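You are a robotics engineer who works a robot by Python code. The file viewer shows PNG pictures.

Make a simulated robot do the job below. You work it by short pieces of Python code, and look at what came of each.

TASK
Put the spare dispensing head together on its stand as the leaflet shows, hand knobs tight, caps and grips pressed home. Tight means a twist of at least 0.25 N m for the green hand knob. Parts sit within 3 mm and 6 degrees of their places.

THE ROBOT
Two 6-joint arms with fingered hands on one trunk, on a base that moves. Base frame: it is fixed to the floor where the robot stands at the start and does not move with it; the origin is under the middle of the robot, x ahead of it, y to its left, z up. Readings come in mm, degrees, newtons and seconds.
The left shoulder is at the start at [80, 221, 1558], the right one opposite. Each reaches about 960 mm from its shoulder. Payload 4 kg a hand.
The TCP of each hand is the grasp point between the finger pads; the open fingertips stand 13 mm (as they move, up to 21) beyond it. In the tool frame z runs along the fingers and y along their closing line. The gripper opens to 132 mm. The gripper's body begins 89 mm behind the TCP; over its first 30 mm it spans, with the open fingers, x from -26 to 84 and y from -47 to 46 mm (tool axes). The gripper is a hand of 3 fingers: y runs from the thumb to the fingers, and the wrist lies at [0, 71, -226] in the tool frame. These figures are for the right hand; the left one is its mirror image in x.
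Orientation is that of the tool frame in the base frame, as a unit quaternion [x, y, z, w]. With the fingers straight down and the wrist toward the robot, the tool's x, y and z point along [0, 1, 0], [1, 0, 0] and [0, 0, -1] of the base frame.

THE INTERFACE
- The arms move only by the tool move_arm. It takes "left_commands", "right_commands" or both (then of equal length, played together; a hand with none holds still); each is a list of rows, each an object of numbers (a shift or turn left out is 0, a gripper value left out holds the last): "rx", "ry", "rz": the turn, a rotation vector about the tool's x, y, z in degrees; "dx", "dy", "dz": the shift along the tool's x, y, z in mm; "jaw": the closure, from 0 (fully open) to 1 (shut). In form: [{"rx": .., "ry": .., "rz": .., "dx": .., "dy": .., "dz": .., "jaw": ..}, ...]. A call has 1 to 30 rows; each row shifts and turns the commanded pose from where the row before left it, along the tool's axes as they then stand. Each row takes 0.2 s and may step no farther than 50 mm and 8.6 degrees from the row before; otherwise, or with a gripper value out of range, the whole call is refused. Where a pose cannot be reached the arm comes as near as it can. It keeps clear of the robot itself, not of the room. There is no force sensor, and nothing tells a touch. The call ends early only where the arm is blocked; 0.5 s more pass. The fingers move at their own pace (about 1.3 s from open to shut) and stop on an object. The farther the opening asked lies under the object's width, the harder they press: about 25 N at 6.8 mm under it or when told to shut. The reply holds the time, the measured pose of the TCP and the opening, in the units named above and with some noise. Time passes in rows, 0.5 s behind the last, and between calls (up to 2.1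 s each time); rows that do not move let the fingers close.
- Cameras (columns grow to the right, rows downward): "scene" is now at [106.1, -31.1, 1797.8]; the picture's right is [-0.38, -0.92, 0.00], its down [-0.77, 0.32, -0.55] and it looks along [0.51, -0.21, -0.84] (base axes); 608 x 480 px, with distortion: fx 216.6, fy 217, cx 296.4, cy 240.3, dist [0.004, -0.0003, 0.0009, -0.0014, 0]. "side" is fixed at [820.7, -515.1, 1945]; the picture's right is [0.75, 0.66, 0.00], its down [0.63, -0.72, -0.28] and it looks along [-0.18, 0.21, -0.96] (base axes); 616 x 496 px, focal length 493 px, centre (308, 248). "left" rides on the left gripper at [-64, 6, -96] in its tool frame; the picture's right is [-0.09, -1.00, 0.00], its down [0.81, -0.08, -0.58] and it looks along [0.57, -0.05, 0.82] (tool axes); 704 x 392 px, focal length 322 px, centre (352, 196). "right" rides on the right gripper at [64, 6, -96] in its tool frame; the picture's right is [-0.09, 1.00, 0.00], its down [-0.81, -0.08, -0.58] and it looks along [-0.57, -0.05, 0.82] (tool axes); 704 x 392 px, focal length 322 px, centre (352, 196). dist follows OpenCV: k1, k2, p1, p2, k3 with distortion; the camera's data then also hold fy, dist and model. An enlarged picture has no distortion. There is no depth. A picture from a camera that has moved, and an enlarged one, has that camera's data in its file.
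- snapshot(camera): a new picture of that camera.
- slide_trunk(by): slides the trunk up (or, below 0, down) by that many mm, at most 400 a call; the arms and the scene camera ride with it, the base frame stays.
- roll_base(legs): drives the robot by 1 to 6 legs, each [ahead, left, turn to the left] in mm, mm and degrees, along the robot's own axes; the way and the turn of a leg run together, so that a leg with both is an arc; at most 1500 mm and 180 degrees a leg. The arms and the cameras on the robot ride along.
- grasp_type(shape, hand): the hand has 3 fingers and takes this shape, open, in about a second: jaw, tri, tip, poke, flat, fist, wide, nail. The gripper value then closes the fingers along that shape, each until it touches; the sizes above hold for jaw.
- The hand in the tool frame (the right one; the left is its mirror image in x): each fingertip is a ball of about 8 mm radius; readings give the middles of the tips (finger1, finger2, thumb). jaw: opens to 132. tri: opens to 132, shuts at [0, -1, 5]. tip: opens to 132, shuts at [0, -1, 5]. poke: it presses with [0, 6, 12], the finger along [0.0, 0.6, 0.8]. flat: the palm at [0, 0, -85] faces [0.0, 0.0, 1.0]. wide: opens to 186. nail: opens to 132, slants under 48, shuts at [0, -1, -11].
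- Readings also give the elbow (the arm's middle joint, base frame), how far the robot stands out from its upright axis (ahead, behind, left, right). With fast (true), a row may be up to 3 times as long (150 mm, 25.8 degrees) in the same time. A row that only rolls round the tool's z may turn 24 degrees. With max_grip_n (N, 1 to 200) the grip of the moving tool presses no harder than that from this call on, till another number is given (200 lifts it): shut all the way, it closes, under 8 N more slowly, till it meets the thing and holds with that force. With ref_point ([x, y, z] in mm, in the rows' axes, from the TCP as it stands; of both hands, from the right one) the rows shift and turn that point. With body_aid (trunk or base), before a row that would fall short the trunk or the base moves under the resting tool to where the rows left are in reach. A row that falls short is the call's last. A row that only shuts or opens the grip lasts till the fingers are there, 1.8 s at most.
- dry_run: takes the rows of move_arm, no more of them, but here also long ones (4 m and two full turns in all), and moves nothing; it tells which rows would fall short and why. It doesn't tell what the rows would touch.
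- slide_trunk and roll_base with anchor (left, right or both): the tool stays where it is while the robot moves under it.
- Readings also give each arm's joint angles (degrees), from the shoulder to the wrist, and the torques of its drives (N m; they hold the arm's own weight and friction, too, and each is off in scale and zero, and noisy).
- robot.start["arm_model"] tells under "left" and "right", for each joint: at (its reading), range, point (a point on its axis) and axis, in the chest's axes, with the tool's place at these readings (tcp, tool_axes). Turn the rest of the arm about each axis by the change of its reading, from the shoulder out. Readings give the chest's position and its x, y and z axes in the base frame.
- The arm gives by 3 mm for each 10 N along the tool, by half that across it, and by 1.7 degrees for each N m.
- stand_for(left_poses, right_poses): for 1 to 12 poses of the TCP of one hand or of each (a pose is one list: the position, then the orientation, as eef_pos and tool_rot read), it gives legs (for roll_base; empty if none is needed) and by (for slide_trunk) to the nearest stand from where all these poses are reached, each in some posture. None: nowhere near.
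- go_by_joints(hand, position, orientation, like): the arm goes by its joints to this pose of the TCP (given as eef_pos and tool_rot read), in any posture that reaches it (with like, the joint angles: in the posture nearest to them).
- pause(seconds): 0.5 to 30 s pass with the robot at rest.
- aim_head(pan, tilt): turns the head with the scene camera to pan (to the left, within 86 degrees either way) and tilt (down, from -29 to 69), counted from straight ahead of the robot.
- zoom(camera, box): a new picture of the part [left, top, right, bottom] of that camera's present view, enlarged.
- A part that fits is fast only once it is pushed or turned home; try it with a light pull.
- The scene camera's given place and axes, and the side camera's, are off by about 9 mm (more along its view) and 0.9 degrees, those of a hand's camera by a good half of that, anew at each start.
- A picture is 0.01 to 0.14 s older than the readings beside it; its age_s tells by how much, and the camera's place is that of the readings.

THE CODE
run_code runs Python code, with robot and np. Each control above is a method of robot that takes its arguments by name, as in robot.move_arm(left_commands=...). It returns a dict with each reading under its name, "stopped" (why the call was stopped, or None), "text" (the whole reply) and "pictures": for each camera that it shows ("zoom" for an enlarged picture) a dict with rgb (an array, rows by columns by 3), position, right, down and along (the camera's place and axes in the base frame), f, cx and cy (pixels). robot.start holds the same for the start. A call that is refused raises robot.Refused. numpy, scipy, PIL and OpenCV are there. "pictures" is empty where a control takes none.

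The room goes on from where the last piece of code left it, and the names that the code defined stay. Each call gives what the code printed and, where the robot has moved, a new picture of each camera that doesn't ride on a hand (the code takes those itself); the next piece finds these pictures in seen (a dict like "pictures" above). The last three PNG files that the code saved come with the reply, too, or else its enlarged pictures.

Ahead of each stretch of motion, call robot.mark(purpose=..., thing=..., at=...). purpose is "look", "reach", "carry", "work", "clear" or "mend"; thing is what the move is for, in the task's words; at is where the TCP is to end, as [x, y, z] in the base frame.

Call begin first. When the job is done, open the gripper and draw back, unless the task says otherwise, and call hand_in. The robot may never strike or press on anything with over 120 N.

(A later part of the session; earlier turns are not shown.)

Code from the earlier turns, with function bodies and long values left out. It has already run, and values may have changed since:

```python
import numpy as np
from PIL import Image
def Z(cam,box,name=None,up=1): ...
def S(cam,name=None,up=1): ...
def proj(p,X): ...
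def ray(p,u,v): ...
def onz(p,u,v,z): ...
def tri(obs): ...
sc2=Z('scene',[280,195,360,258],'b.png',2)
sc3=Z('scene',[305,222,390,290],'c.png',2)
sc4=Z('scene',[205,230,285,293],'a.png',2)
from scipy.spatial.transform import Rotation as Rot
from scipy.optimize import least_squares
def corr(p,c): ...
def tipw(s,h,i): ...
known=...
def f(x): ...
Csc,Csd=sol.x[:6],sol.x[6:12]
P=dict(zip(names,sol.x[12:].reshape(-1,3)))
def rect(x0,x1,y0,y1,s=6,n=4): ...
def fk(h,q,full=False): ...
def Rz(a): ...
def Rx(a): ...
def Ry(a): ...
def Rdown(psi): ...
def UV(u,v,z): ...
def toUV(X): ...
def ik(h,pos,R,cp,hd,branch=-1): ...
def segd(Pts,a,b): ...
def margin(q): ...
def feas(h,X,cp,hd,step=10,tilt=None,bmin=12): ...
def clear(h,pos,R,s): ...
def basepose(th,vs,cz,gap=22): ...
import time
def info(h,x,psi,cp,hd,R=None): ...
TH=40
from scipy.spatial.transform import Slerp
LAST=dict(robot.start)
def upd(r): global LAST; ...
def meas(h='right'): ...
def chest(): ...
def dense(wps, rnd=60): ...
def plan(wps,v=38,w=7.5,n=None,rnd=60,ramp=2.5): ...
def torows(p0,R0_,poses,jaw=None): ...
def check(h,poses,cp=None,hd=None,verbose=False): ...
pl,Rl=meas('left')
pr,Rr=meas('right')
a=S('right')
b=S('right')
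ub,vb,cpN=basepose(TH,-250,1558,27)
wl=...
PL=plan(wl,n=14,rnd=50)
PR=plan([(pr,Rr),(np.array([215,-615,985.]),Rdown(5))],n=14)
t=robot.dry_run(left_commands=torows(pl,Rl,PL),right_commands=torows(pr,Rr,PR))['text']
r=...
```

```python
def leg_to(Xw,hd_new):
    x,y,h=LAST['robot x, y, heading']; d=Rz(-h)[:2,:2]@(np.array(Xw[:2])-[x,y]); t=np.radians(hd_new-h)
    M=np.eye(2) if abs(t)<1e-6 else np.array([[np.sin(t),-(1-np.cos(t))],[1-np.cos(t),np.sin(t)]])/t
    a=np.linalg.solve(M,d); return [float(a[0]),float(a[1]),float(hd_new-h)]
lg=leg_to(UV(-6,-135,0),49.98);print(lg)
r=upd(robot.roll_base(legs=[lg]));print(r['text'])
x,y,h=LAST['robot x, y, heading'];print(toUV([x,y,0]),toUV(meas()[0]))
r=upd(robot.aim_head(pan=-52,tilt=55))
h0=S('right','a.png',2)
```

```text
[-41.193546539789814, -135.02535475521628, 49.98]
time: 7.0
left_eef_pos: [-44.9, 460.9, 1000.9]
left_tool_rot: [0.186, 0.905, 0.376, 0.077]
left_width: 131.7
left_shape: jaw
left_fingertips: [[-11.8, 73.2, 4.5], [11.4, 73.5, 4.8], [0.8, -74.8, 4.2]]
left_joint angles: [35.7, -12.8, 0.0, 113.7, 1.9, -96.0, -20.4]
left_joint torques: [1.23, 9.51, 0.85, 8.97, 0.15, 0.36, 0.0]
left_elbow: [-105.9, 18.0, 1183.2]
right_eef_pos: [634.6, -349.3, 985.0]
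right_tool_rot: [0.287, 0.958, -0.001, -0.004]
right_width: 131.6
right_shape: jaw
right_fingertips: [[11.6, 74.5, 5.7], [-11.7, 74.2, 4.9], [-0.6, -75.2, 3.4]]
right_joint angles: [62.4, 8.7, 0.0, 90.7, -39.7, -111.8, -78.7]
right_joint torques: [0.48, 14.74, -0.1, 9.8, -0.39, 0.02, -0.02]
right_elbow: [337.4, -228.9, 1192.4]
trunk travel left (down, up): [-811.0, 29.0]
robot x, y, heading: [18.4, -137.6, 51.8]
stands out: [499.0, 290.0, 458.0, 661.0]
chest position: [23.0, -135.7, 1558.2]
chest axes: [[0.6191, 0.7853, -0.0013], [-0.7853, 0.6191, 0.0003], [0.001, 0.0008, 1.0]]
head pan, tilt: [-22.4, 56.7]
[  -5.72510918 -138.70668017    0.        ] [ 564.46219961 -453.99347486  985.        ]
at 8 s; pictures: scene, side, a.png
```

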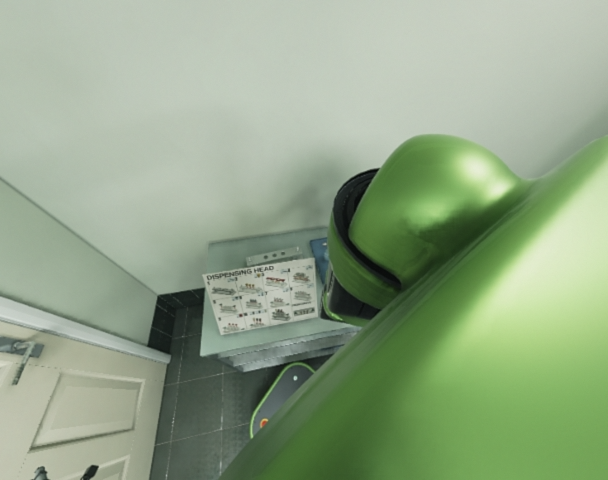

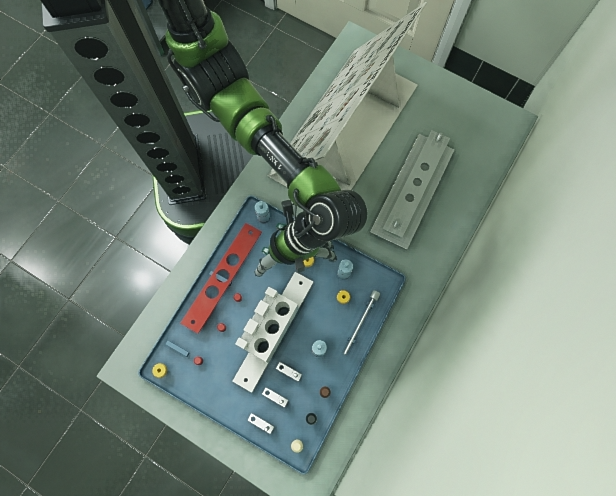

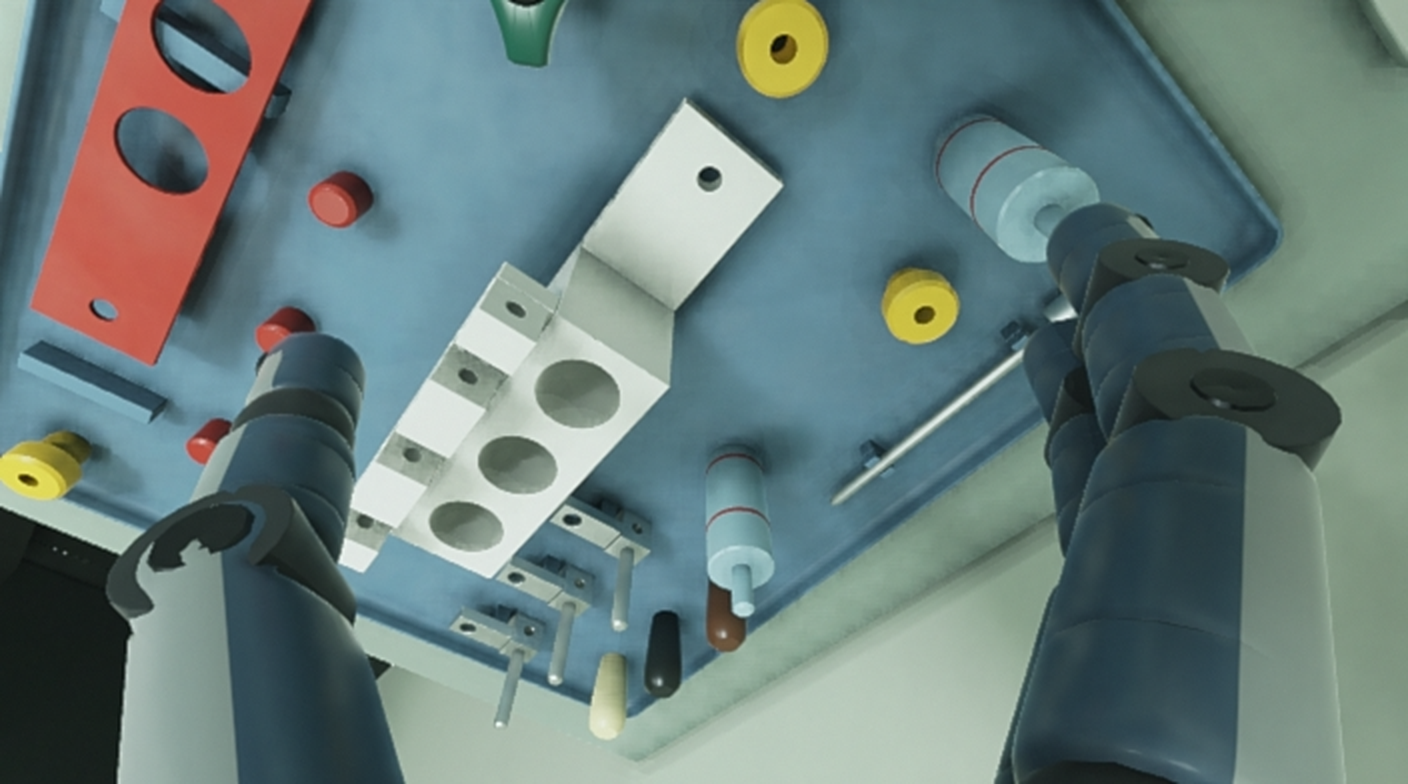

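```python
from scipy.ndimage import map_coordinates, gaussian_filter
from PIL import ImageDraw
# nominal mount of the right camera
def camR(p):
    M=np.array([p['right'],p['down'],p['along']]).T
    U,_,Vt=np.linalg.svd(M); return U@Vt
ms=[]
for p,s in [(robot.start['pictures']['right'],robot.start),(h0,LAST)]:
    R=Rot.from_quat(s['right_tool_rot']).as_matrix(); print(R.T@(p['position']-s['right_eef_pos']),(R.T@camR(p)).T.round(4))
CH=np.zeros(6) # hand camera correction, camera frame
def fix(p):
    q=dict(p)
    if p['cam']=='right':
        Rc=camR(p); q['position']=p['position']+Rc@CH[:3]; M=Rc@Rot.from_rotvec(np.radians(CH[3:6])).as_matrix()
        q['right'],q['down'],q['along']=M.T; return q
    return corr(p,Csd if p['cam']=='side' else Csc)
def ZA(cam,X,half,name=None,up=2,zmax=6):
    b=S(cam); b['cam']=cam; q=fix(b); uv=proj(q,X); d=(np.asarray(X)-q['position'])@q['along']
    H,W=b['rgb'].shape[:2]; hh=max(half*b['f']/d,H/2/zmax); hh=min(hh,H/2); hw=hh*W/H
    cx=min(max(uv[0],hw),W-hw); cy=min(max(uv[1],hh),H-hh)
    p=Z(cam,[cx-hw,cy-hh,cx+hw,cy+hh],name,up); p['cam']=cam; return p
def mont(ims,name,cols=2,up=1):
    ims=[i['rgb'] if isinstance(i,dict) else np.asarray(i) for i in ims]
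    H=max(i.shape[0] for i in ims);W=max(i.shape[1] for i in ims);rows=-(-len(ims)//cols)
    M=np.zeros((rows*H,cols*W,3),np.uint8)
    for k,i in enumerate(ims): M[k//cols*H:k//cols*H+i.shape[0],k%cols*W:k%cols*W+i.shape[1]]=i
    im=Image.fromarray(M)
    if up!=1: im=im.resize((int(im.width*up),int(im.height*up)),Image.LANCZOS)
    im.save(name)
V0={}
for n,half in [('noz1',20),('noz2',22),('noz3',25),('body_b1',22),('body_b2',22),('body_b3',22),('body_h1',20),('gask_b3',22),('gask_h2',20),('cap1',20)]:
    V0[n]=ZA('right',P[n],half)
V0['pis3']=ZA('right',P['pis3_top']-[0,0,45],55);V0['lev']=ZA('right',P['lev2_top']-[20,0,35],60)
V0['pin']=ZA('right',(P['pin_head']+P['pin_tip'])/2,60);V0['lug']=ZA('right',P['body_b1']+[-35,0,10],30)
mont([V0[n] for n in('noz1','noz2','noz3','body_b1','body_h1','cap1')],'a.png')
mont([V0[n] for n in('pis3','lev','pin','lug')],'b.png')
```

```text
[ 63.    5.5 -96.3] [[-0.0937  0.9956  0.0014]
 [-0.8153 -0.0759 -0.574 ]
 [-0.5713 -0.0549  0.8189]]
[ 63.10951257   6.75008929 -97.28435495] [[-0.0919  0.9958 -0.0012]
 [-0.813  -0.0758 -0.5773]
 [-0.575  -0.0521  0.8165]]
at 8 s; pictures: a.png, b.png
```

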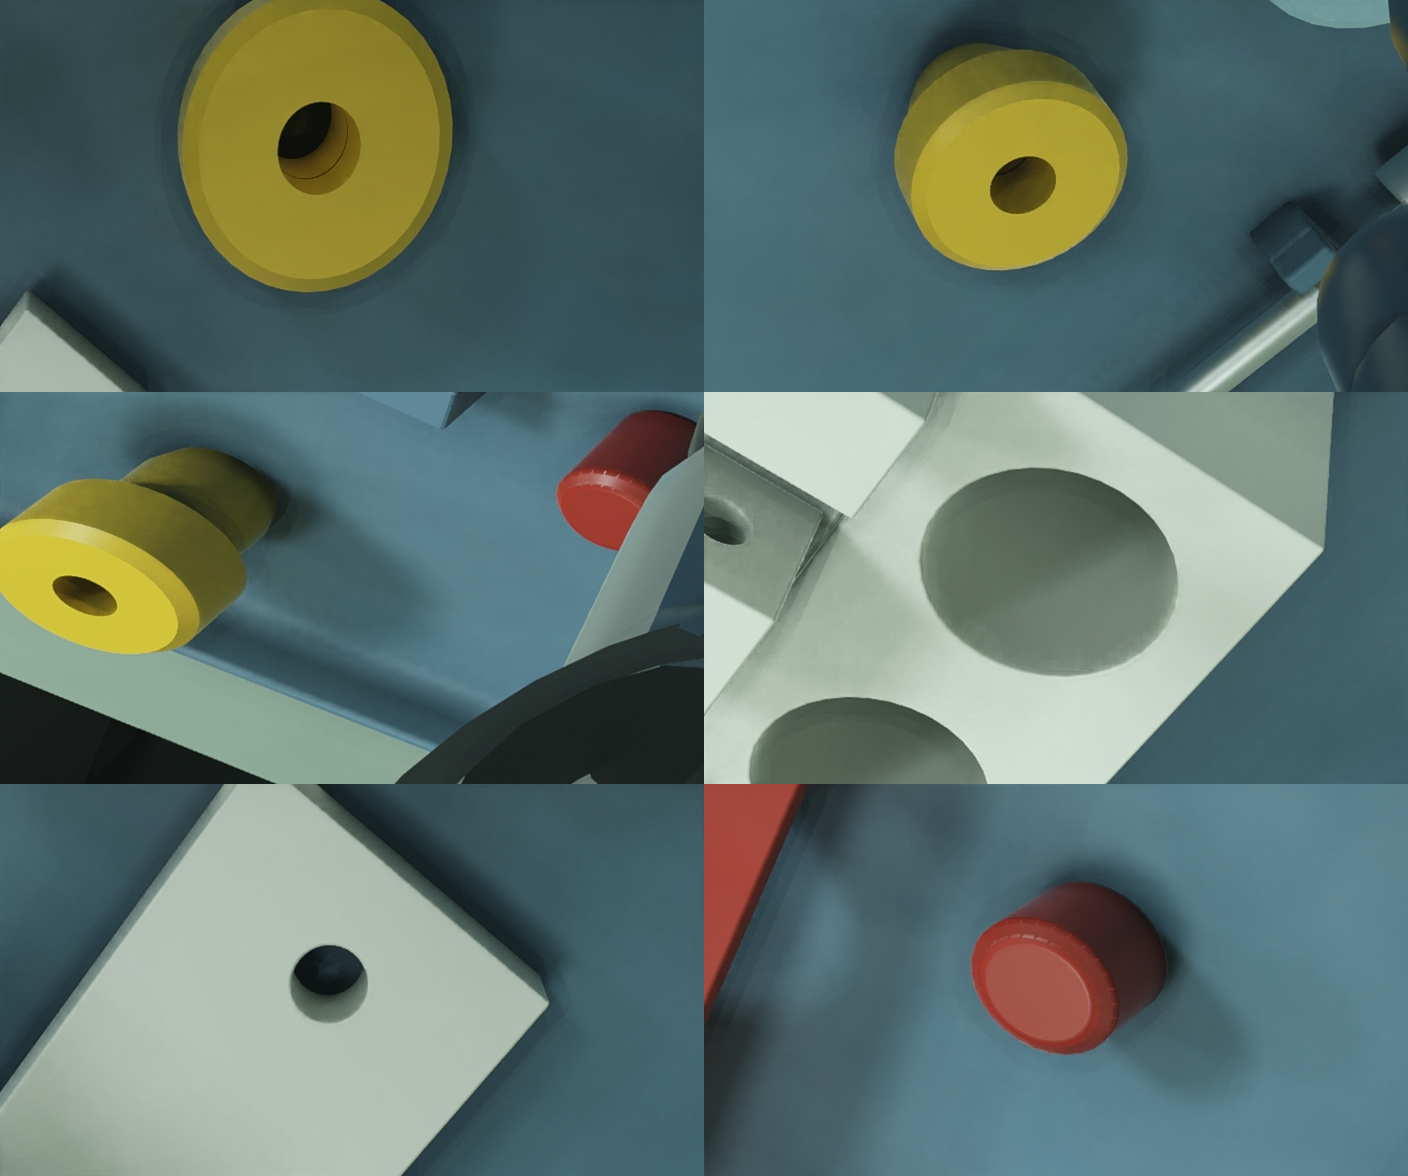

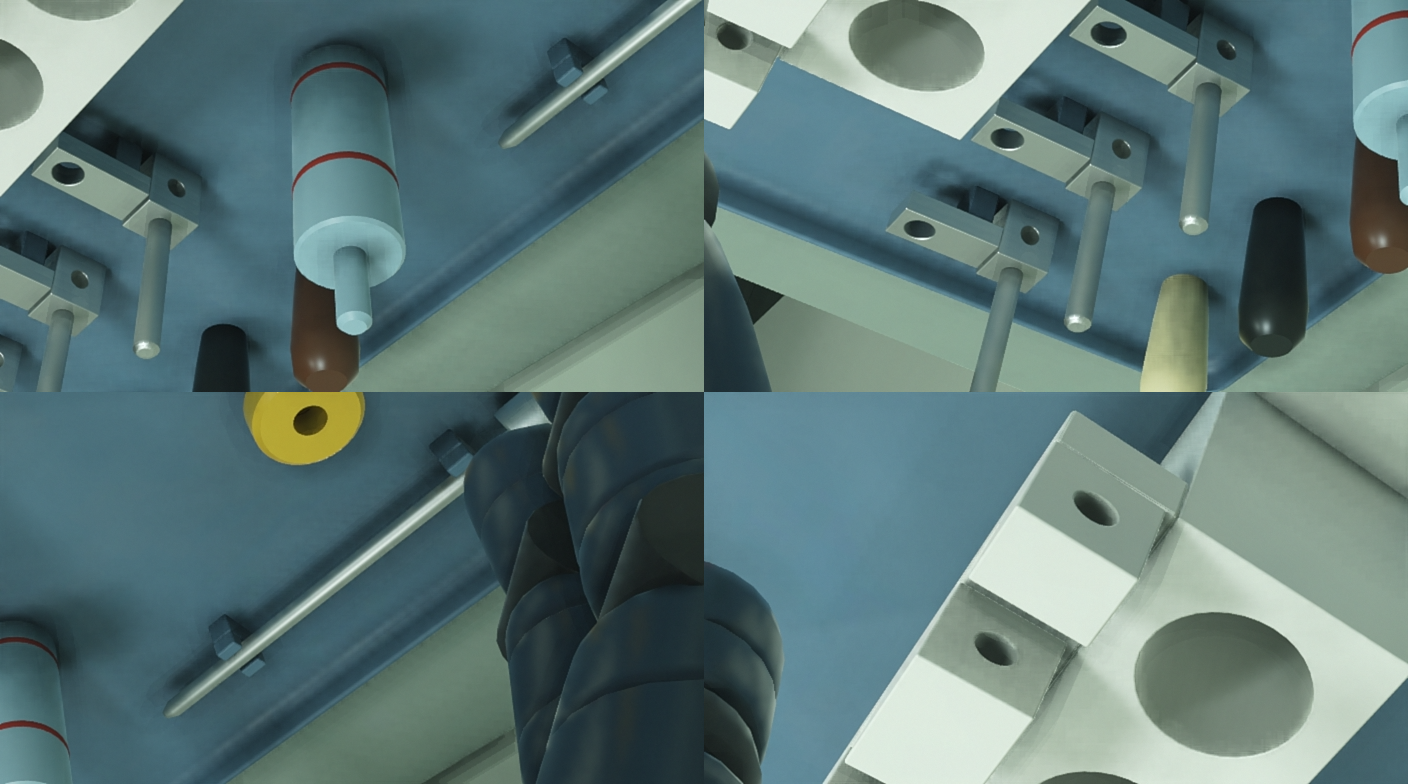

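```python
h0['cam']='right'
hp={'noz1':(783,49),'noz2':(924,315),'noz3':(29,479),'body_b1':(577,393),'body_b2':(517,465),'body_b3':(466,526),'body_h1':(709,179),'gask_b3':(161,150),'gask_h2':(104,309),'cap1':(332,205),'pis3_top':(743,609),'lev1_top':(620,625),'lev2_top':(555,680),'lev3_top':(501,722),'pin_tip':(834,503),'lev2_hole':(515,577),'lev3_hole':(467,628)}
def f(x):
    global CH
    CH=x; q=fix(h0)
    return np.r_[np.concatenate([proj(q,P[n])-np.array(uv)/2 for n,uv in hp.items()]),x[:3]/6,x[3:]/0.5]
s=least_squares(f,np.zeros(6));CH=s.x;print(CH.round(2),s.fun[:-6].round(1))
def circ(c,r,n=72,R=None,a0=0,a1=360):
    a=np.radians(np.linspace(a0,a1,n,endpoint=(a1-a0)<360)); d=np.stack([np.cos(a),np.sin(a),0*a],1)*r
    return np.asarray(c)+(d if R is None else d@R.T)
def edges(p,X,sr=10,sig=1.0,thr=2.0,prior=True):
    q=fix(p); uv=proj(q,X); t=np.gradient(uv,axis=0); t/=np.linalg.norm(t,axis=1)[:,None]+1e-9; nr=np.stack([t[:,1],-t[:,0]],1)
    key='_g%.1f'%sig
    if key not in p: p[key]=gaussian_filter(p['rgb'].astype(float),(sig,sig,0))
    im=p[key]; H,W=im.shape[:2]; ss=np.arange(-sr,sr+.01,.25); out=[]
    for c,n_,t_ in zip(uv,nr,t):
        if not(3<c[0]<W-3 and 3<c[1]<H-3): continue
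        pr_=0
        for o in(-1.5,0,1.5):
            xy=c+ss[:,None]*n_+o*t_; pr_=pr_+np.stack([map_coordinates(im[...,k],[xy[:,1]-.5,xy[:,0]-.5],order=1,mode='nearest') for k in range(3)],1)/3
        g=gaussian_filter(np.linalg.norm(np.gradient(pr_,axis=0),axis=1)*4,2)
        gw=g*(np.exp(-.5*(ss/sr)**2) if prior else 1); i=np.argmax(gw)
        while 0<i<len(g)-1 and max(g[i-1],g[i+1])>g[i]: i+=1 if g[i+1]>g[i-1] else -1
        if i in(0,len(ss)-1) or g[i]<thr: continue
        d=(g[i-1]-g[i+1])/(2*(g[i-1]-2*g[i]+g[i+1])-1e-9)
        out.append(c+(ss[i]+d*.25)*n_)
    return np.array(out).reshape(-1,2)
def rays(q,uv):
    d=q['along']+((uv[:,0]-q['cx'])/q['f'])[:,None]*q['right']+((uv[:,1]-q['cy'])/q['f'])[:,None]*q['down']
    return d/np.linalg.norm(d,axis=1)[:,None]
def bp(q,uv,c,nrm=np.array([0,0,1.])):
    d=rays(q,uv); t=((np.asarray(c)-q['position'])@nrm)/(d@nrm); return q['position']+t[:,None]*d
def fitcirc(p,c,r,srs=(20,8,4),fixr=False,n=72,a0=0,a1=360,sig=1.0,thr=2.0):
    c=np.array(c,float); q=fix(p)
    for sr in srs:
        e=edges(p,circ(c,r,n,None,a0,a1),sr,sig,thr)
        if len(e)<6: return c,r,e,9
        Xb=bp(q,e,c)
        s=least_squares(lambda x:np.hypot(Xb[:,0]-x[0],Xb[:,1]-x[1])-(r if fixr else x[2]),[c[0],c[1],r],loss='cauchy',f_scale=0.15)
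        c[:2]=s.x[:2]; r=r if fixr else s.x[2]
    k=np.abs(s.fun)<max(0.25,2.5*np.median(np.abs(s.fun)))
    return c,r,e[k],float(np.median(np.abs(s.fun)))
def draw(p,curves=(),pts=(),up=1,cols=((255,0,0),(0,255,0),(255,0,255),(0,255,255))):
    q=fix(p); im=Image.fromarray(p['rgb']); im=im.resize((im.width*up,im.height*up),Image.LANCZOS); d=ImageDraw.Draw(im)
    for i,X in enumerate(curves):
        for u,v in proj(q,X)*up-.5: d.point((round(u),round(v)),fill=cols[i%len(cols)]); d.point((round(u)+1,round(v)),fill=cols[i%len(cols)])
    for e in pts:
        for u,v in e*up: d.ellipse([u-1,v-1,u+1,v+1],outline=(255,255,0))
    return np.asarray(im)
sc2['cam']=sc3['cam']=sc4['cam']='scene'
feat={'noz1':4.5,'noz2':4.5,'noz3':4.5,'body_b1':16,'body_b2':16,'body_b3':16,'body_h1':4.7}
OB=[];ims=[]
for n,r in feat.items():
    c,rr,e,m=fitcirc(V0[n],P[n],r); print(n,'hand',c.round(2),round(rr,2),len(e),round(m,3)); OB.append((n,V0[n],e)); ims.append(draw(V0[n],pts=[e]))
    if n!='noz1':
        p=ZA('side',P[n],30); c,rr,e,m=fitcirc(p,P[n],r,srs=(6,4,3)); print(n,'side',c.round(2),round(rr,2),len(e),round(m,3)); OB.append((n,p,e))
    p=sc3 if n=='noz3' else sc2; c,rr,e,m=fitcirc(p,P[n],r,srs=(4,3)); print(n,'scene',c.round(2),round(rr,2),len(e),round(m,3)); OB.append((n,p,e))
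mont(ims[:6],'a.png')
```

```text
[ 0.79  2.04 -5.04  0.07  0.35  0.38] [ 0.2 -0.   0.  -0.2  0.8 -0.6 -0.3  1.1 -0.1  0.6 -0.8  0.7  0.3 -0.7
 -0.6  0.1 -0.5 -0.4  1.7 -0.1 -0.5 -0.8 -0.2  0.2  0.3 -0.3 -0.2  1.3
 -0.4 -0.9  0.1 -0.   0.2 -0.1]
noz1 hand [ 625.01 -304.61  852.95] 4.46 72 0.007
noz1 scene [ 624.45 -304.5   852.95] 4.15 72 0.023
noz2 hand [ 741.18 -314.87  852.91] 4.43 72 0.008
noz2 side [ 740.78 -314.85  852.91] 4.35 72 0.017
noz2 scene [ 740.48 -314.74  852.91] 4.08 72 0.02
noz3 hand [ 548.39 -697.75  852.93] 4.42 72 0.025
noz3 side [ 548.6  -695.34  852.93] 4.34 72 0.017
noz3 scene [ 548.04 -696.18  852.93] 4.05 72 0.026
body_b1 hand [ 663.06 -427.24  896.02] 15.45 72 0.048
body_b1 side [ 663.22 -428.    896.02] 15.46 72 0.035
body_b1 scene [ 662.01 -427.1   896.02] 15.32 69 0.037
body_b2 hand [ 672.49 -469.8   896.05] 15.41 72 0.058
body_b2 side [ 672.71 -470.74  896.05] 15.44 72 0.026
body_b2 scene [ 671.43 -469.83  896.05] 15.32 70 0.046
body_b3 hand [ 681.94 -512.41  896.01] 15.39 72 0.071
body_b3 side [ 682.18 -513.48  896.01] 15.45 72 0.015
body_b3 scene [ 680.87 -512.57  896.01] 15.3 70 0.031
body_h1 hand [ 646.36 -351.91  837.25] 4.95 72 0.022
body_h1 side [ 646.07 -351.76  837.25] 4.87 72 0.023
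body_h1 scene [ 645.53 -351.57  837.25] 4.7 72 0.031
at 8 s; pictures: a.png
```

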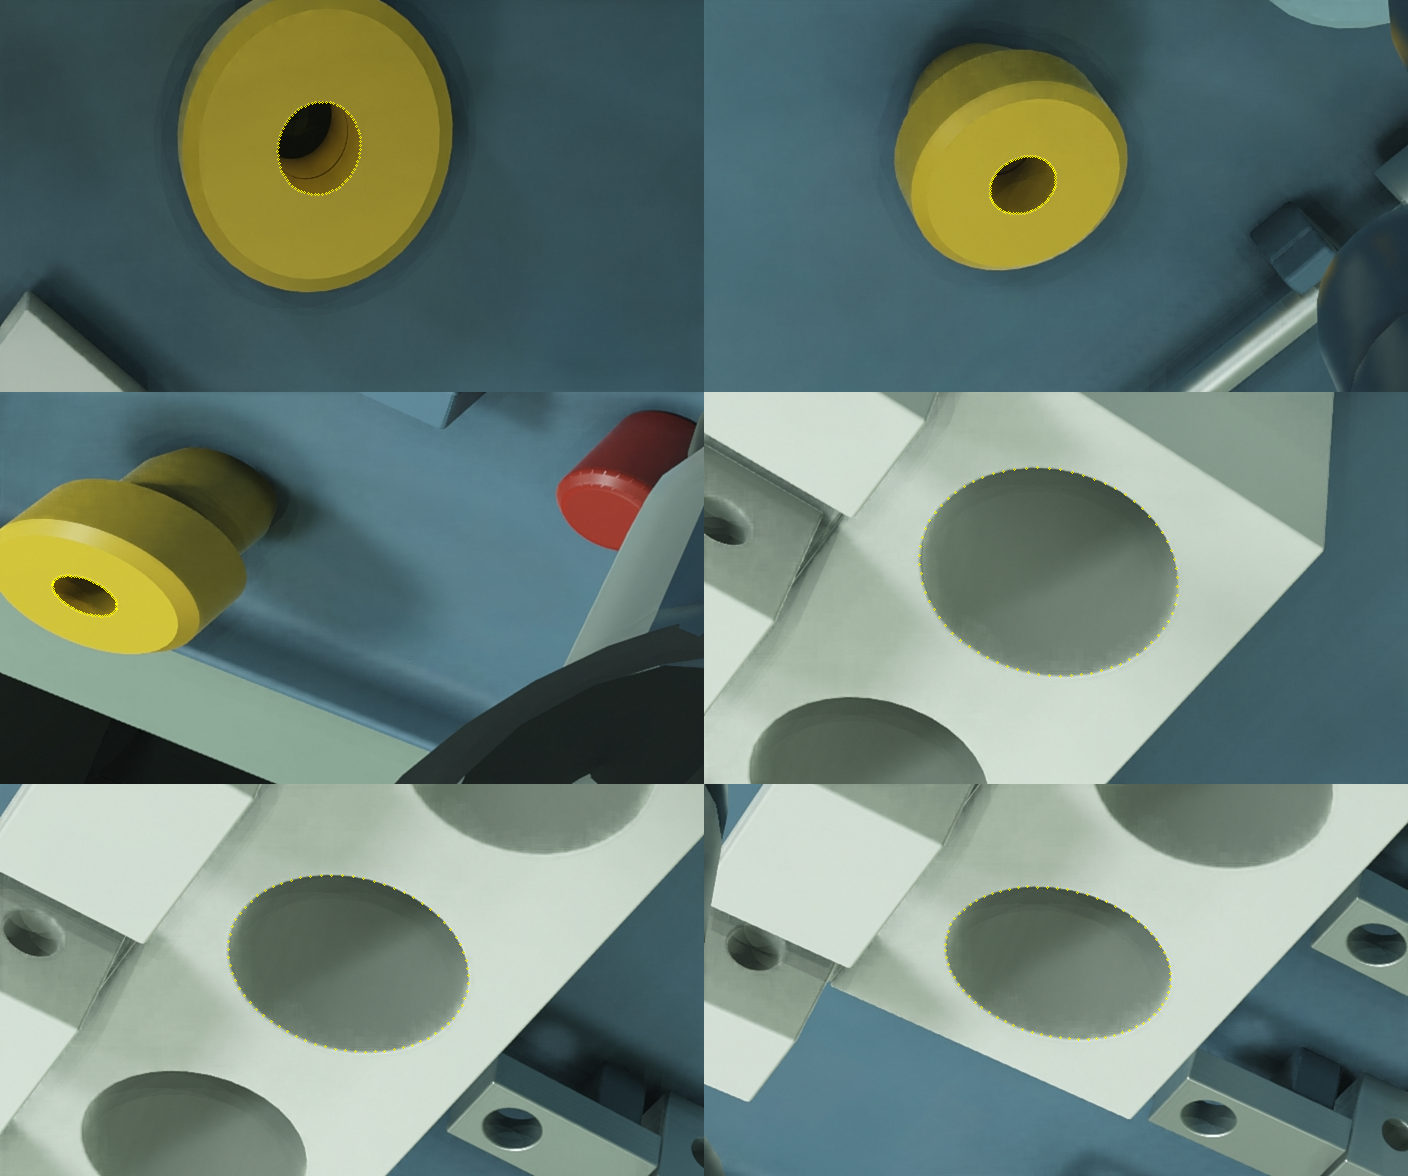

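```python
from scipy.ndimage import maximum_filter
def rz_peaks(p,c,rr,zz,npk=12,frac=0.35):
    q=fix(p); im=gaussian_filter(p['rgb'].astype(float),(1,1,0)); gy,gx=np.gradient(im,axis=(0,1))
    A=np.zeros((len(zz),len(rr))); a=np.radians(np.arange(0,360,4.)); cs=np.stack([np.cos(a),np.sin(a),0*a],1)
    for i,z in enumerate(zz):
        X=np.array([c[0],c[1],z])+rr[:,None,None]*cs; uv=proj(q,X); t=np.roll(uv,-1,1)-np.roll(uv,1,1); t/=np.linalg.norm(t,axis=2,keepdims=True)
        co=[uv[...,1]-.5,uv[...,0]-.5]
        g=np.sqrt(sum((map_coordinates(gx[...,k],co,order=1)*t[...,1]-map_coordinates(gy[...,k],co,order=1)*t[...,0])**2 for k in range(3)))
        g=np.sort(np.minimum(g,8),axis=1)[:,::-1]; A[i]=g[:,int(frac*len(a)*.5):int(frac*len(a)*1.2)].mean(1)
    m=(A==maximum_filter(A,7)); idx=np.argwhere(m); idx=sorted(idx,key=lambda t:-A[tuple(t)])[:npk]
    return [(round(float(rr[j]),2),round(float(zz[i]),2),round(float(A[i,j]),1)) for i,j in idx]
c3=fitcirc(V0['noz3'],P['noz3'],4.5)[0];c2=fitcirc(V0['noz2'],P['noz2'],4.5)[0]
print(rz_peaks(V0['noz3'],c3,np.arange(3,17,.1),np.arange(822,856,.15)))
print(rz_peaks(V0['noz2'],c2,np.arange(3,17,.1),np.arange(822,856,.15)))
cc,r_,e,m=fitcirc(V0['cap1'],P['cap1'],6.5,srs=(10,5,3));print(cc,r_,m)
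print(rz_peaks(V0['cap1'],cc,np.arange(3,11,.1),np.arange(822,843,.15)))
V0['pis3b']=ZA('right',P['pis3_top']-[0,0,12],24);V0['pis3c']=ZA('right',P['pis3_top']-[0,0,70],24)
V0['black']=ZA('right',P['black']-[0,0,22],30);V0['lev1']=ZA('right',P['lev1_top']-[18,4,45],30)
mont([V0[n] for n in('pis3b','pis3c','black','lev1')],'a.png')
```

```text
[(14.1, 840.3, 8.0), (14.2, 840.3, 8.0), (14.2, 840.45, 8.0), (14.3, 840.45, 8.0), (14.4, 840.45, 8.0), (14.2, 840.6, 8.0), (14.3, 840.6, 8.0), (14.4, 840.6, 8.0), (14.5, 840.6, 8.0), (14.6, 840.6, 8.0), (14.7, 840.6, 8.0), (14.3, 840.75, 8.0)]
[(14.3, 840.0, 8.0), (14.3, 840.15, 8.0), (14.4, 840.15, 8.0), (14.5, 840.15, 8.0), (14.4, 840.3, 8.0), (14.5, 840.3, 8.0), (14.6, 840.3, 8.0), (14.4, 840.45, 8.0), (14.5, 840.45, 8.0), (14.6, 840.45, 8.0), (14.7, 840.45, 8.0), (14.4, 840.6, 8.0)]
[ 562.22863277 -469.8827164   840.32555159] 7.030470573428389 0.08395241175906243
[(8.9, 827.55, 8.0), (8.9, 827.7, 8.0), (8.9, 827.85, 8.0), (8.9, 828.0, 8.0), (9.0, 828.0, 8.0), (9.0, 828.15, 8.0), (9.5, 841.65, 8.0), (9.4, 841.8, 8.0), (9.5, 841.8, 8.0), (9.1, 841.95, 8.0), (9.2, 841.95, 8.0), (9.3, 841.95, 8.0)]
at 8 s; pictures: a.png
```

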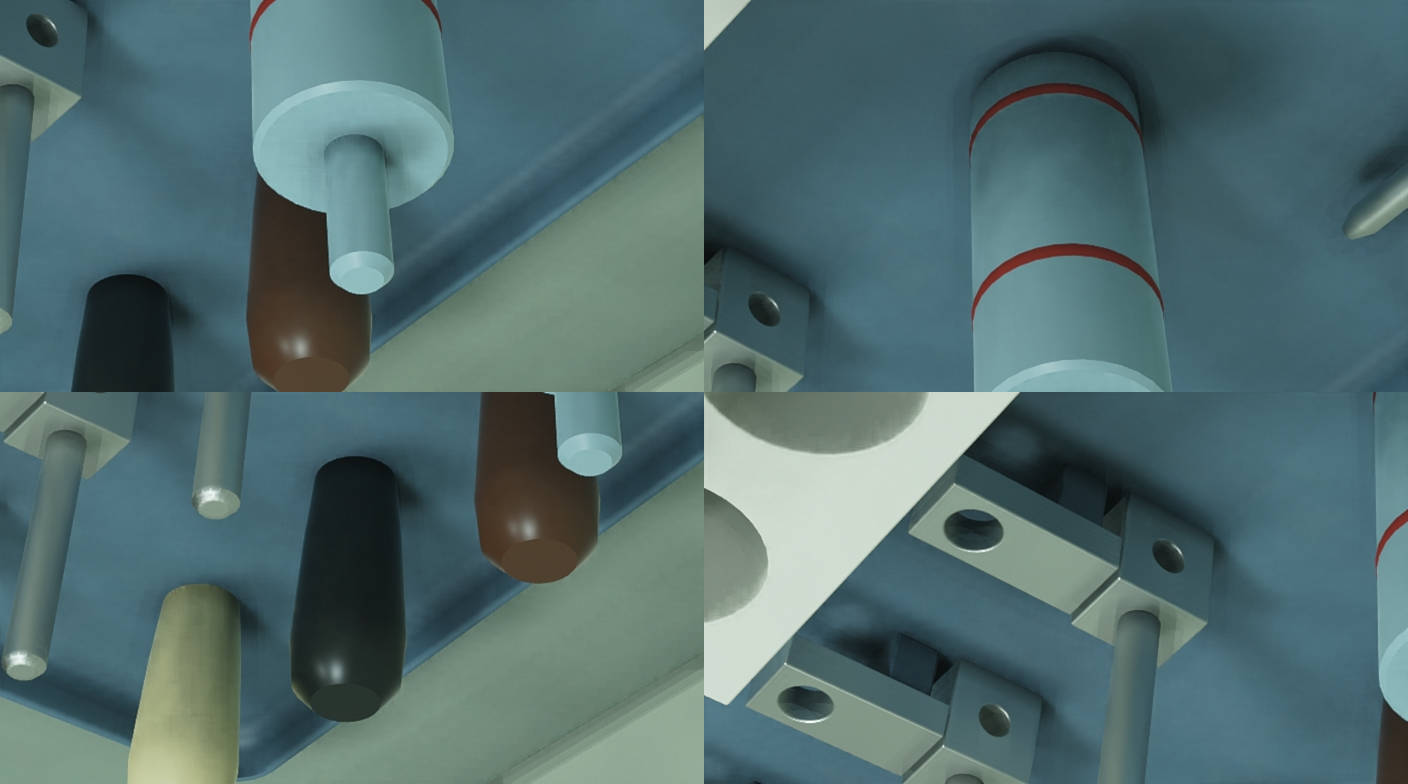

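```python
def Rt(psi): return Rdown(psi+9.98)
def psi_of(R): return (np.degrees(np.arctan2(R[1,1],R[0,1]))-9.98+180)%360-180
def jw(w): return float(np.clip(1-w/132,0,1))
def state():
    p,R=meas(); print('t',LAST['time'],'tcp',p.round(1),'uv',toUV(p).round(1),'psi',round(psi_of(R),2),'zaxis',(R[:,2]).round(4),'w',LAST['right_width'],'tips',LAST['right_fingertips'],'\n q',LAST['right_joint angles'],'tq',LAST['right_joint torques'],'chest z',LAST['chest position'][2])
def go(wps,jaw=None,start=None,dry=False,force=False,v=38,w=7.5,n=None,rnd=60,ramp=2.5,extra=(),bmin=5,**kw):
    p,R=meas() if start is None else start
    poses=plan([(p,R)]+list(wps),v,w,n,rnd,ramp); c=check('right',poses)
    if callable(jaw): jaw=[jaw(i,len(poses)) for i in range(len(poses))]
    rows=torows(p,R,poses,jaw)+list(extra)
    print('rows',len(rows),c)
    if dry:
        if len(rows)<=30: print(robot.dry_run(right_commands=rows)['text'].split('\n')[0])
        return rows
    if not force and (c['b']<bmin or c['w']<5): raise RuntimeError('clearance')
    t=robot.dry_run(right_commands=rows[:30])['text']
    if not t.startswith('every row') and not force: raise RuntimeError(t)
    for i in range(0,len(rows),30):
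        r=upd(robot.move_arm(right_commands=rows[i:i+30],**kw))
        if r['stopped']: break
    state(); return r
robot.mark(purpose='reach',thing='yellow nozzle',at=[625,-305,853])
go([(np.array([625,-305,895.]),Rt(35))],jaw=jw(46),v=25)
h1=S('right','a.png',2);h1['cam']='right'
R=meas()[1];print(R.T@(h1['position']-meas()[0]),(R.T@camR(h1)).T.round(4))
```

```text
rows 7 {'D': 617, 'm': 3, 'b': 32, 'w': 173, 'dq': 5, 'q6': -112}
t 10.3 tcp [ 624.9 -305.   895.7] uv [ 562.6 -408.7  895.7] psi 34.99 zaxis [-3.0e-04  4.5e-03 -1.0e+00] w 42.2 tips [[11.8, 27.9, 5.8], [-11.7, 28.2, 5.4], [0.9, -28.3, 2.6]] 
 q [57.9, 8.8, 0.0, 75.7, -31.7, -109.0, -55.1] tq [0.72, 15.1, -0.07, 9.04, -0.34, -0.18, -0.03] chest z 1558.1
[ 63.12369087   6.90136516 -97.36750387] [[-0.0922  0.9957 -0.001 ]
 [-0.8137 -0.0759 -0.5763]
 [-0.5739 -0.0523  0.8173]]
at 10 s; pictures: scene, side, a.png
```

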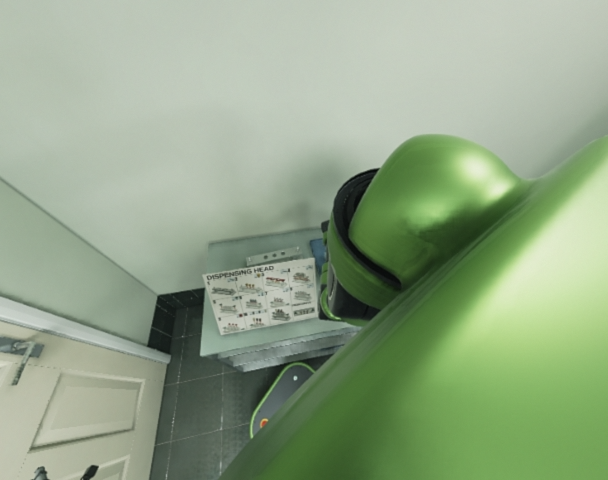

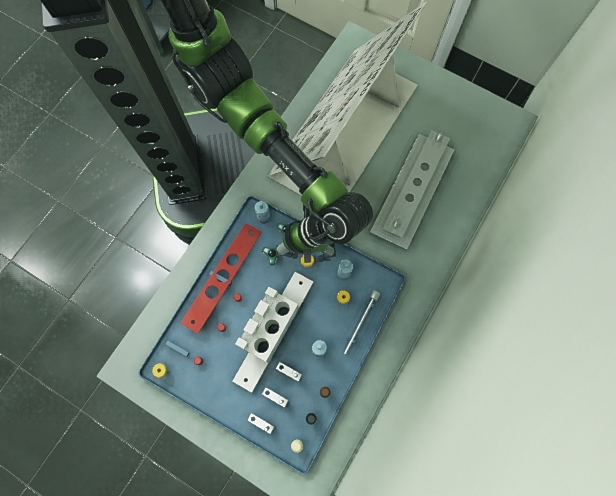

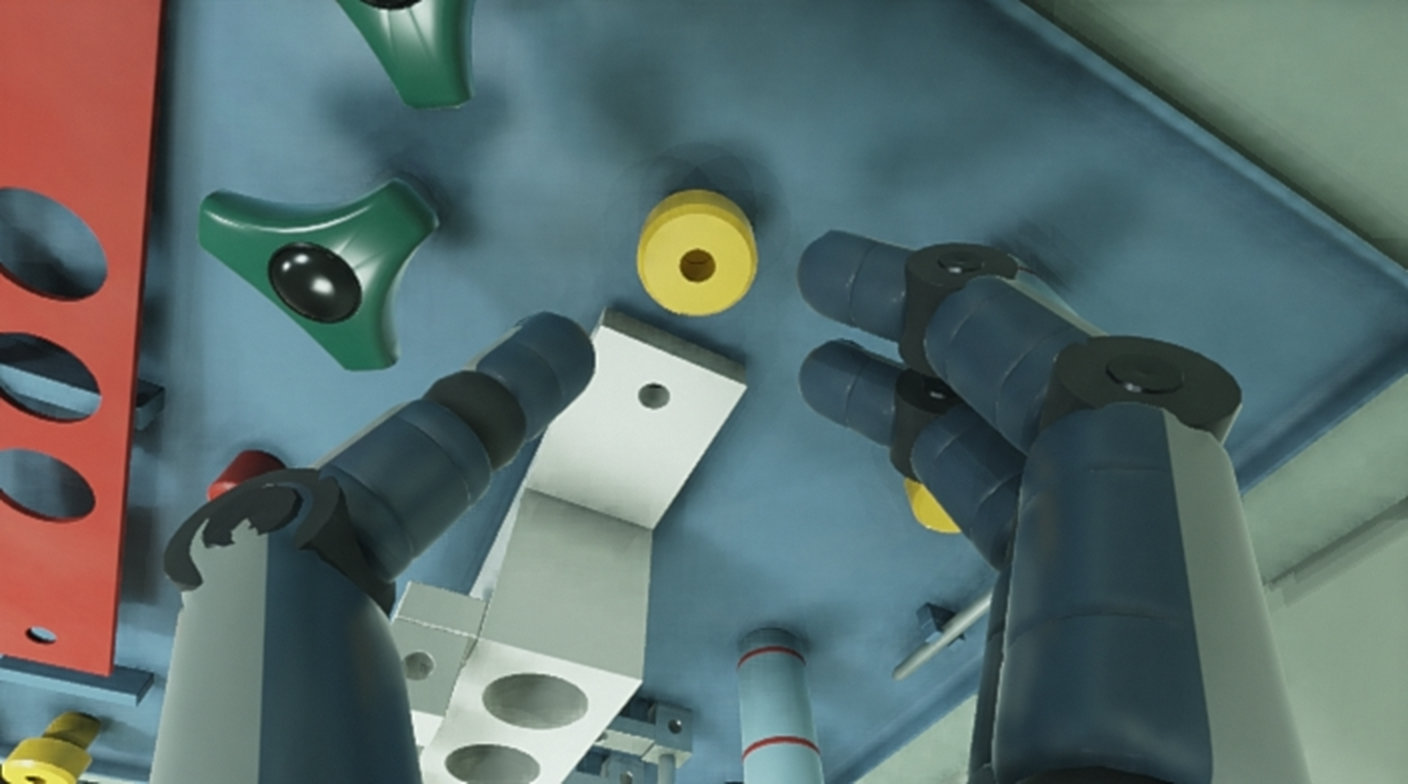

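```python
def sph(p,c,r,n=90):
    q=fix(p); d=np.asarray(c)-q['position']; L=np.linalg.norm(d); d/=L
    e1=np.cross(d,[0,1.,0.3]);e1/=np.linalg.norm(e1);e2=np.cross(d,e1); a=np.linspace(0,2*np.pi,n,endpoint=False)
    return np.asarray(c)-d*r*r/L+r*np.sqrt(1-r*r/L/L)*(np.cos(a)[:,None]*e1+np.sin(a)[:,None]*e2)
pt,Rr=meas()
tips1=[tipw(LAST,'right',i) for i in range(3)]
T1=[ZA('right',t,15) for t in tips1]
V1={}
for n,half in [('noz1',20),('body_b1',22),('body_h1',20),('knob2',32),('gask_b2',25)]: V1[n]=ZA('right',P[n],half)
mont([draw(p,[sph(p,t,8) for t in tips1]) for p in T1]+[draw(V1['noz1'],[circ(P['noz1'],4.5),circ(P['noz1']-[0,0,12.4],14.5),circ(P['noz1'],13)]),V1['knob2'],V1['gask_b2']],'a.png')
```

```text
at 10 s; pictures: a.png
```

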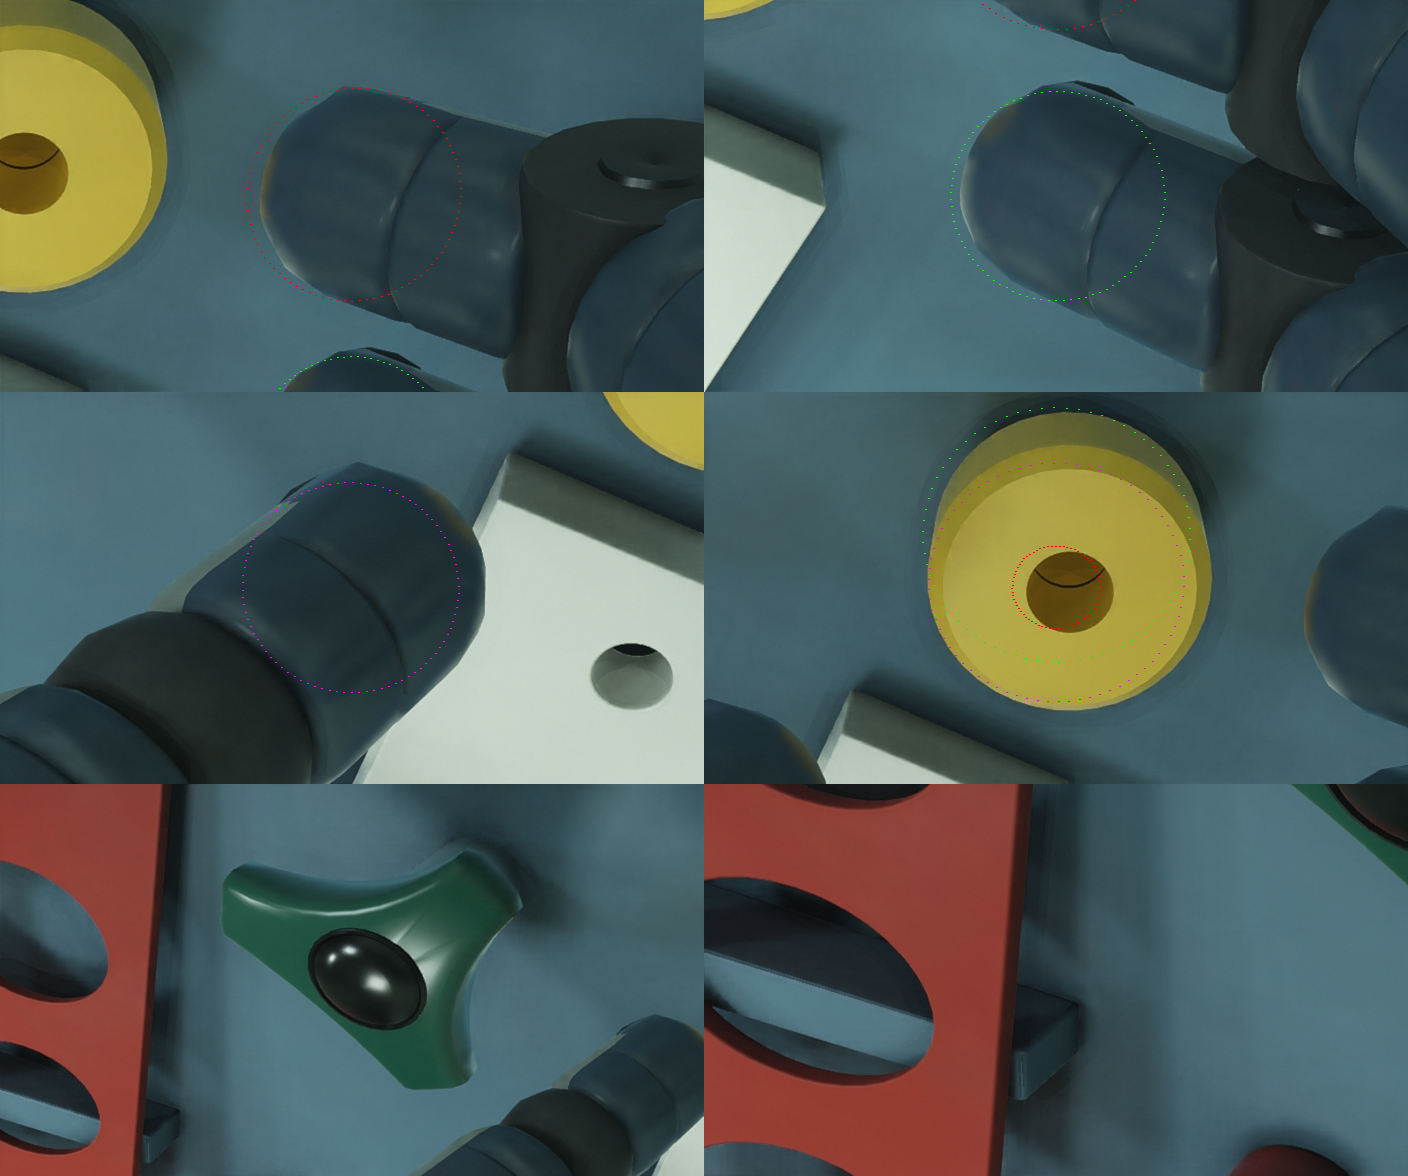

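```python
def addob(n,p,r,c=None,srs=(20,8,4),**k):
    c,rr,e,m=fitcirc(p,P[n] if c is None else c,r,srs,**k); print(n,p['cam'],c.round(2),round(rr,2),len(e),round(m,3))
    if m<0.12: OB.append((n,p,e))
    return c,rr,e
for n in('noz1','body_b1','body_h1'): addob(n,V1[n],feat[n])
for n in('hL','hM','hR'):
    feat[n]=11.3
    addob(n,ZA('side',P[n],30),11.3,srs=(6,4,3),thr=.5); addob(n,sc4,11.3,srs=(4,3),thr=.5)
TIPOB=[(tips1[i],T1[i],proj(fix(T1[i]),tips1[i])+np.array(o)) for i,o in enumerate([(12,3),(9,-4),(12,-3)])]
LEV=[['noz1','noz2','noz3'],['body_b1','body_b2','body_b3'],['hL','hM','hR']]
def BA(sigp=0.35,sigr=0.06,verbose=True):
    global CH,Csd,Csc
    nm=sorted({o[0] for o in OB}); key=lambda p:tuple(np.round(p['position'],1))
    views=sorted({key(o[1]) for o in OB if o[1]['cam']=='right'})
    x0=np.r_[CH,Csd,Csc,np.concatenate([np.r_[P[n],feat[n]] for n in nm]),np.zeros(6*len(views))]
    sub=[(n,p,e[::max(1,len(e)//16)]) for n,p,e in OB]
    def f(x):
        global CH,Csd,Csc
        CH,Csd,Csc=x[:6],x[6:12],x[12:18]; F=dict(zip(nm,x[18:18+4*len(nm)].reshape(-1,4))); Vv=dict(zip(views,x[18+4*len(nm):].reshape(-1,6))); r=[]
        for n,p,e in sub:
            q=fix(p)
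            if p['cam']=='right': q=corr(q,Vv[key(p)])
            Xb=bp(q,e,F[n][:3]); d=np.hypot(Xb[:,0]-F[n][0],Xb[:,1]-F[n][1])-F[n][3]
            if p['cam']!='right': d=d-d.mean()
            r.append(d/{'right':0.12,'side':0.3,'scene':0.6}[p['cam']])
        for X,p,uv in TIPOB: r.append((proj(fix(p),X)-uv)/p['f']*120/0.6)
        for Xk,c,p,u,v in known: r.append((proj(corr(p,[Csc,Csd][c]),Xk)-[u,v])/p['f']*1100/2.5)
        for g in LEV:
            z=np.array([F[n][2] for n in g if n in F]); r.append((z-z.mean())/0.1)
        r+= [CH[:3]/5,CH[3:]/.5,Csd[:3]/8,Csd[3:]/.6,Csc[:3]/8,Csc[3:]/.6]
        for v in Vv.values(): r+=[v[:3]/sigp,v[3:]/sigr]
        return np.concatenate(r)
    s=least_squares(f,x0,loss='soft_l1',max_nfev=30); f(s.x); x=s.x
    for n,v in zip(nm,x[18:18+4*len(nm)].reshape(-1,4)):
        P[n]=v[:3].copy();feat[n]=v[3]
        if verbose: print(n,v.round(2))
    print('CH',CH.round(2),'Csd',Csd.round(2),'Csc',Csc.round(2),'rms',np.sqrt(np.mean(s.fun**2)).round(2))
    if verbose: print(x[18+4*len(nm):].reshape(-1,6).round(2))
t0=time.time();BA();print(time.time()-t0)
print(np.linalg.norm(P['hL']-P['hR'])/2,np.linalg.norm(P['body_b1']-P['body_b3'])/2,np.linalg.norm((P['body_h1']-P['body_b2'])[:2]))
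```

```text
noz1 right [ 626.25 -304.01  852.95] 4.45 72 0.005
body_b1 right [ 663.66 -424.34  896.02] 15.17 72 0.099
body_h1 right [ 647.47 -350.83  837.25] 4.96 72 0.026
hL side [686.29  42.29 875.54] 10.57 72 0.043
hL scene [686.26  42.27 875.54] 10.47 72 0.076
hM side [ 6.9702e+02 -4.1000e-01  8.7561e+02] 10.56 72 0.035
hM scene [ 6.9681e+02 -3.0000e-01  8.7561e+02] 10.45 69 0.071
hR side [707.82 -42.93 875.51] 10.56 72 0.037
hR scene [707.52 -42.83 875.51] 10.45 69 0.089
body_b1 [ 664.03 -428.32  895.2    15.56]
body_b2 [ 673.57 -471.26  895.23   15.56]
body_b3 [ 683.12 -514.2   895.29   15.55]
body_h1 [ 647.31 -352.33  837.2     4.97]
hL [687.51  42.38 875.39  45.47]
hM [ 6.9822e+02 -2.3000e-01  8.7539e+02  6.9000e+00]
hR [709.04 -42.79 875.39  -2.54]
noz1 [ 625.67 -304.98  853.34    4.45]
noz2 [ 742.26 -315.19  853.39    4.45]
noz3 [ 549.44 -696.96  853.35    4.41]
CH [-0.55  1.08 -5.22 -0.4   0.57  0.55] Csd [-7.61  0.12 -8.75 -0.11 -0.06  0.1 ] Csc [-2.47  5.71 -0.48 -0.38 -1.09 -0.02] rms 0.25
[[-0.25 -0.26  0.03 -0.02 -0.04 -0.05]
 [ 0.19  0.37 -0.02  0.02  0.03  0.04]]
7.872789144515991
43.922653181895996 43.989954362061596 121.79575891465808
at 10 s; pictures: 117_zoom.png, 119_zoom.png, 121_zoom.png
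```

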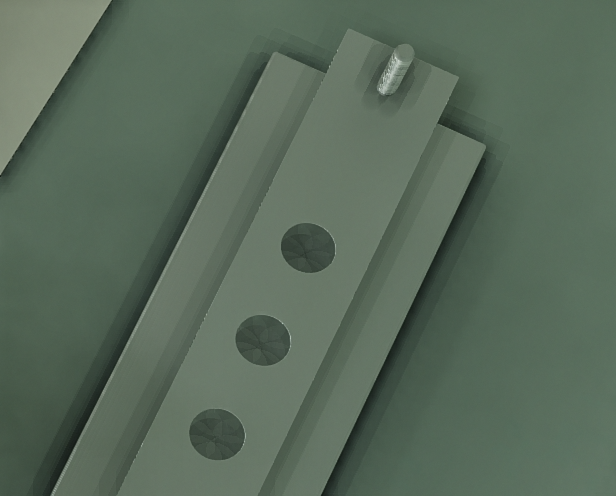

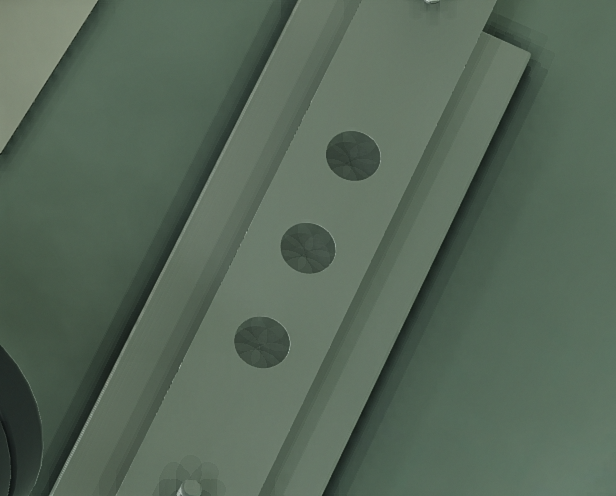

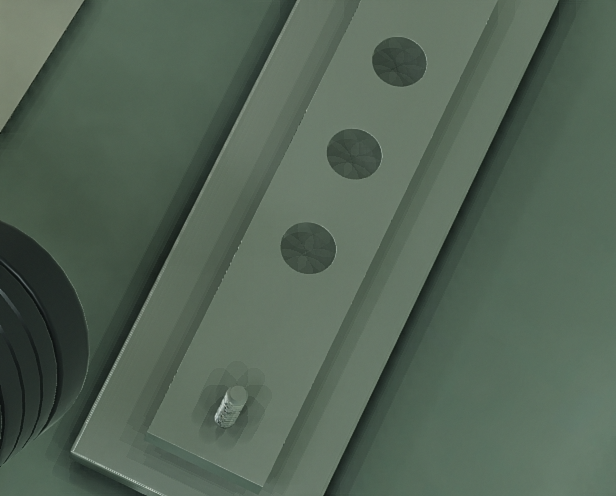

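```python
for n in('hL','hM','hR'): feat[n]=10.65
R=Rt(35); X=P['noz1'].copy(); X[2]=852; X-=2.0*R[:,1]
robot.mark(purpose='reach',thing='yellow nozzle',at=X.tolist())
go([(X,R)],v=14,extra=[dict(jaw=1.0)],max_grip_n=12)
g1=ZA('right',P['noz1'],30)
c,rr,e,m=fitcirc(g1,P['noz1'],4.45);print(c,rr,m)
mont([draw(g1,[circ(c,4.45),circ(c-[0,0,12.4],14.5),circ(c,13)]),S('right')],'a.png')
```

```text
rows 7 {'D': 648, 'm': 6, 'b': 21, 'w': 173, 'dq': 3, 'q6': -109}
t 13.5 tcp [ 624.  -307.1  851. ] uv [ 561.3 -410.6  851. ] psi 34.84 zaxis [-5.0e-04 -6.3e-03 -1.0e+00] w 23.3 tips [[12.3, 18.1, 4.7], [-12.5, 18.4, 5.4], [-0.1, -19.2, 3.3]] 
 q [58.0, 11.0, 0.0, 65.0, -31.0, -101.8, -50.4] tq [-0.21, 16.05, -0.12, 8.31, -0.37, -0.18, 0.02] chest z 1558.1
[ 622.62693905 -305.72908441  853.34410879] 4.44365754634563 0.04088361235365445
at 14 s; pictures: scene, side, a.png
```

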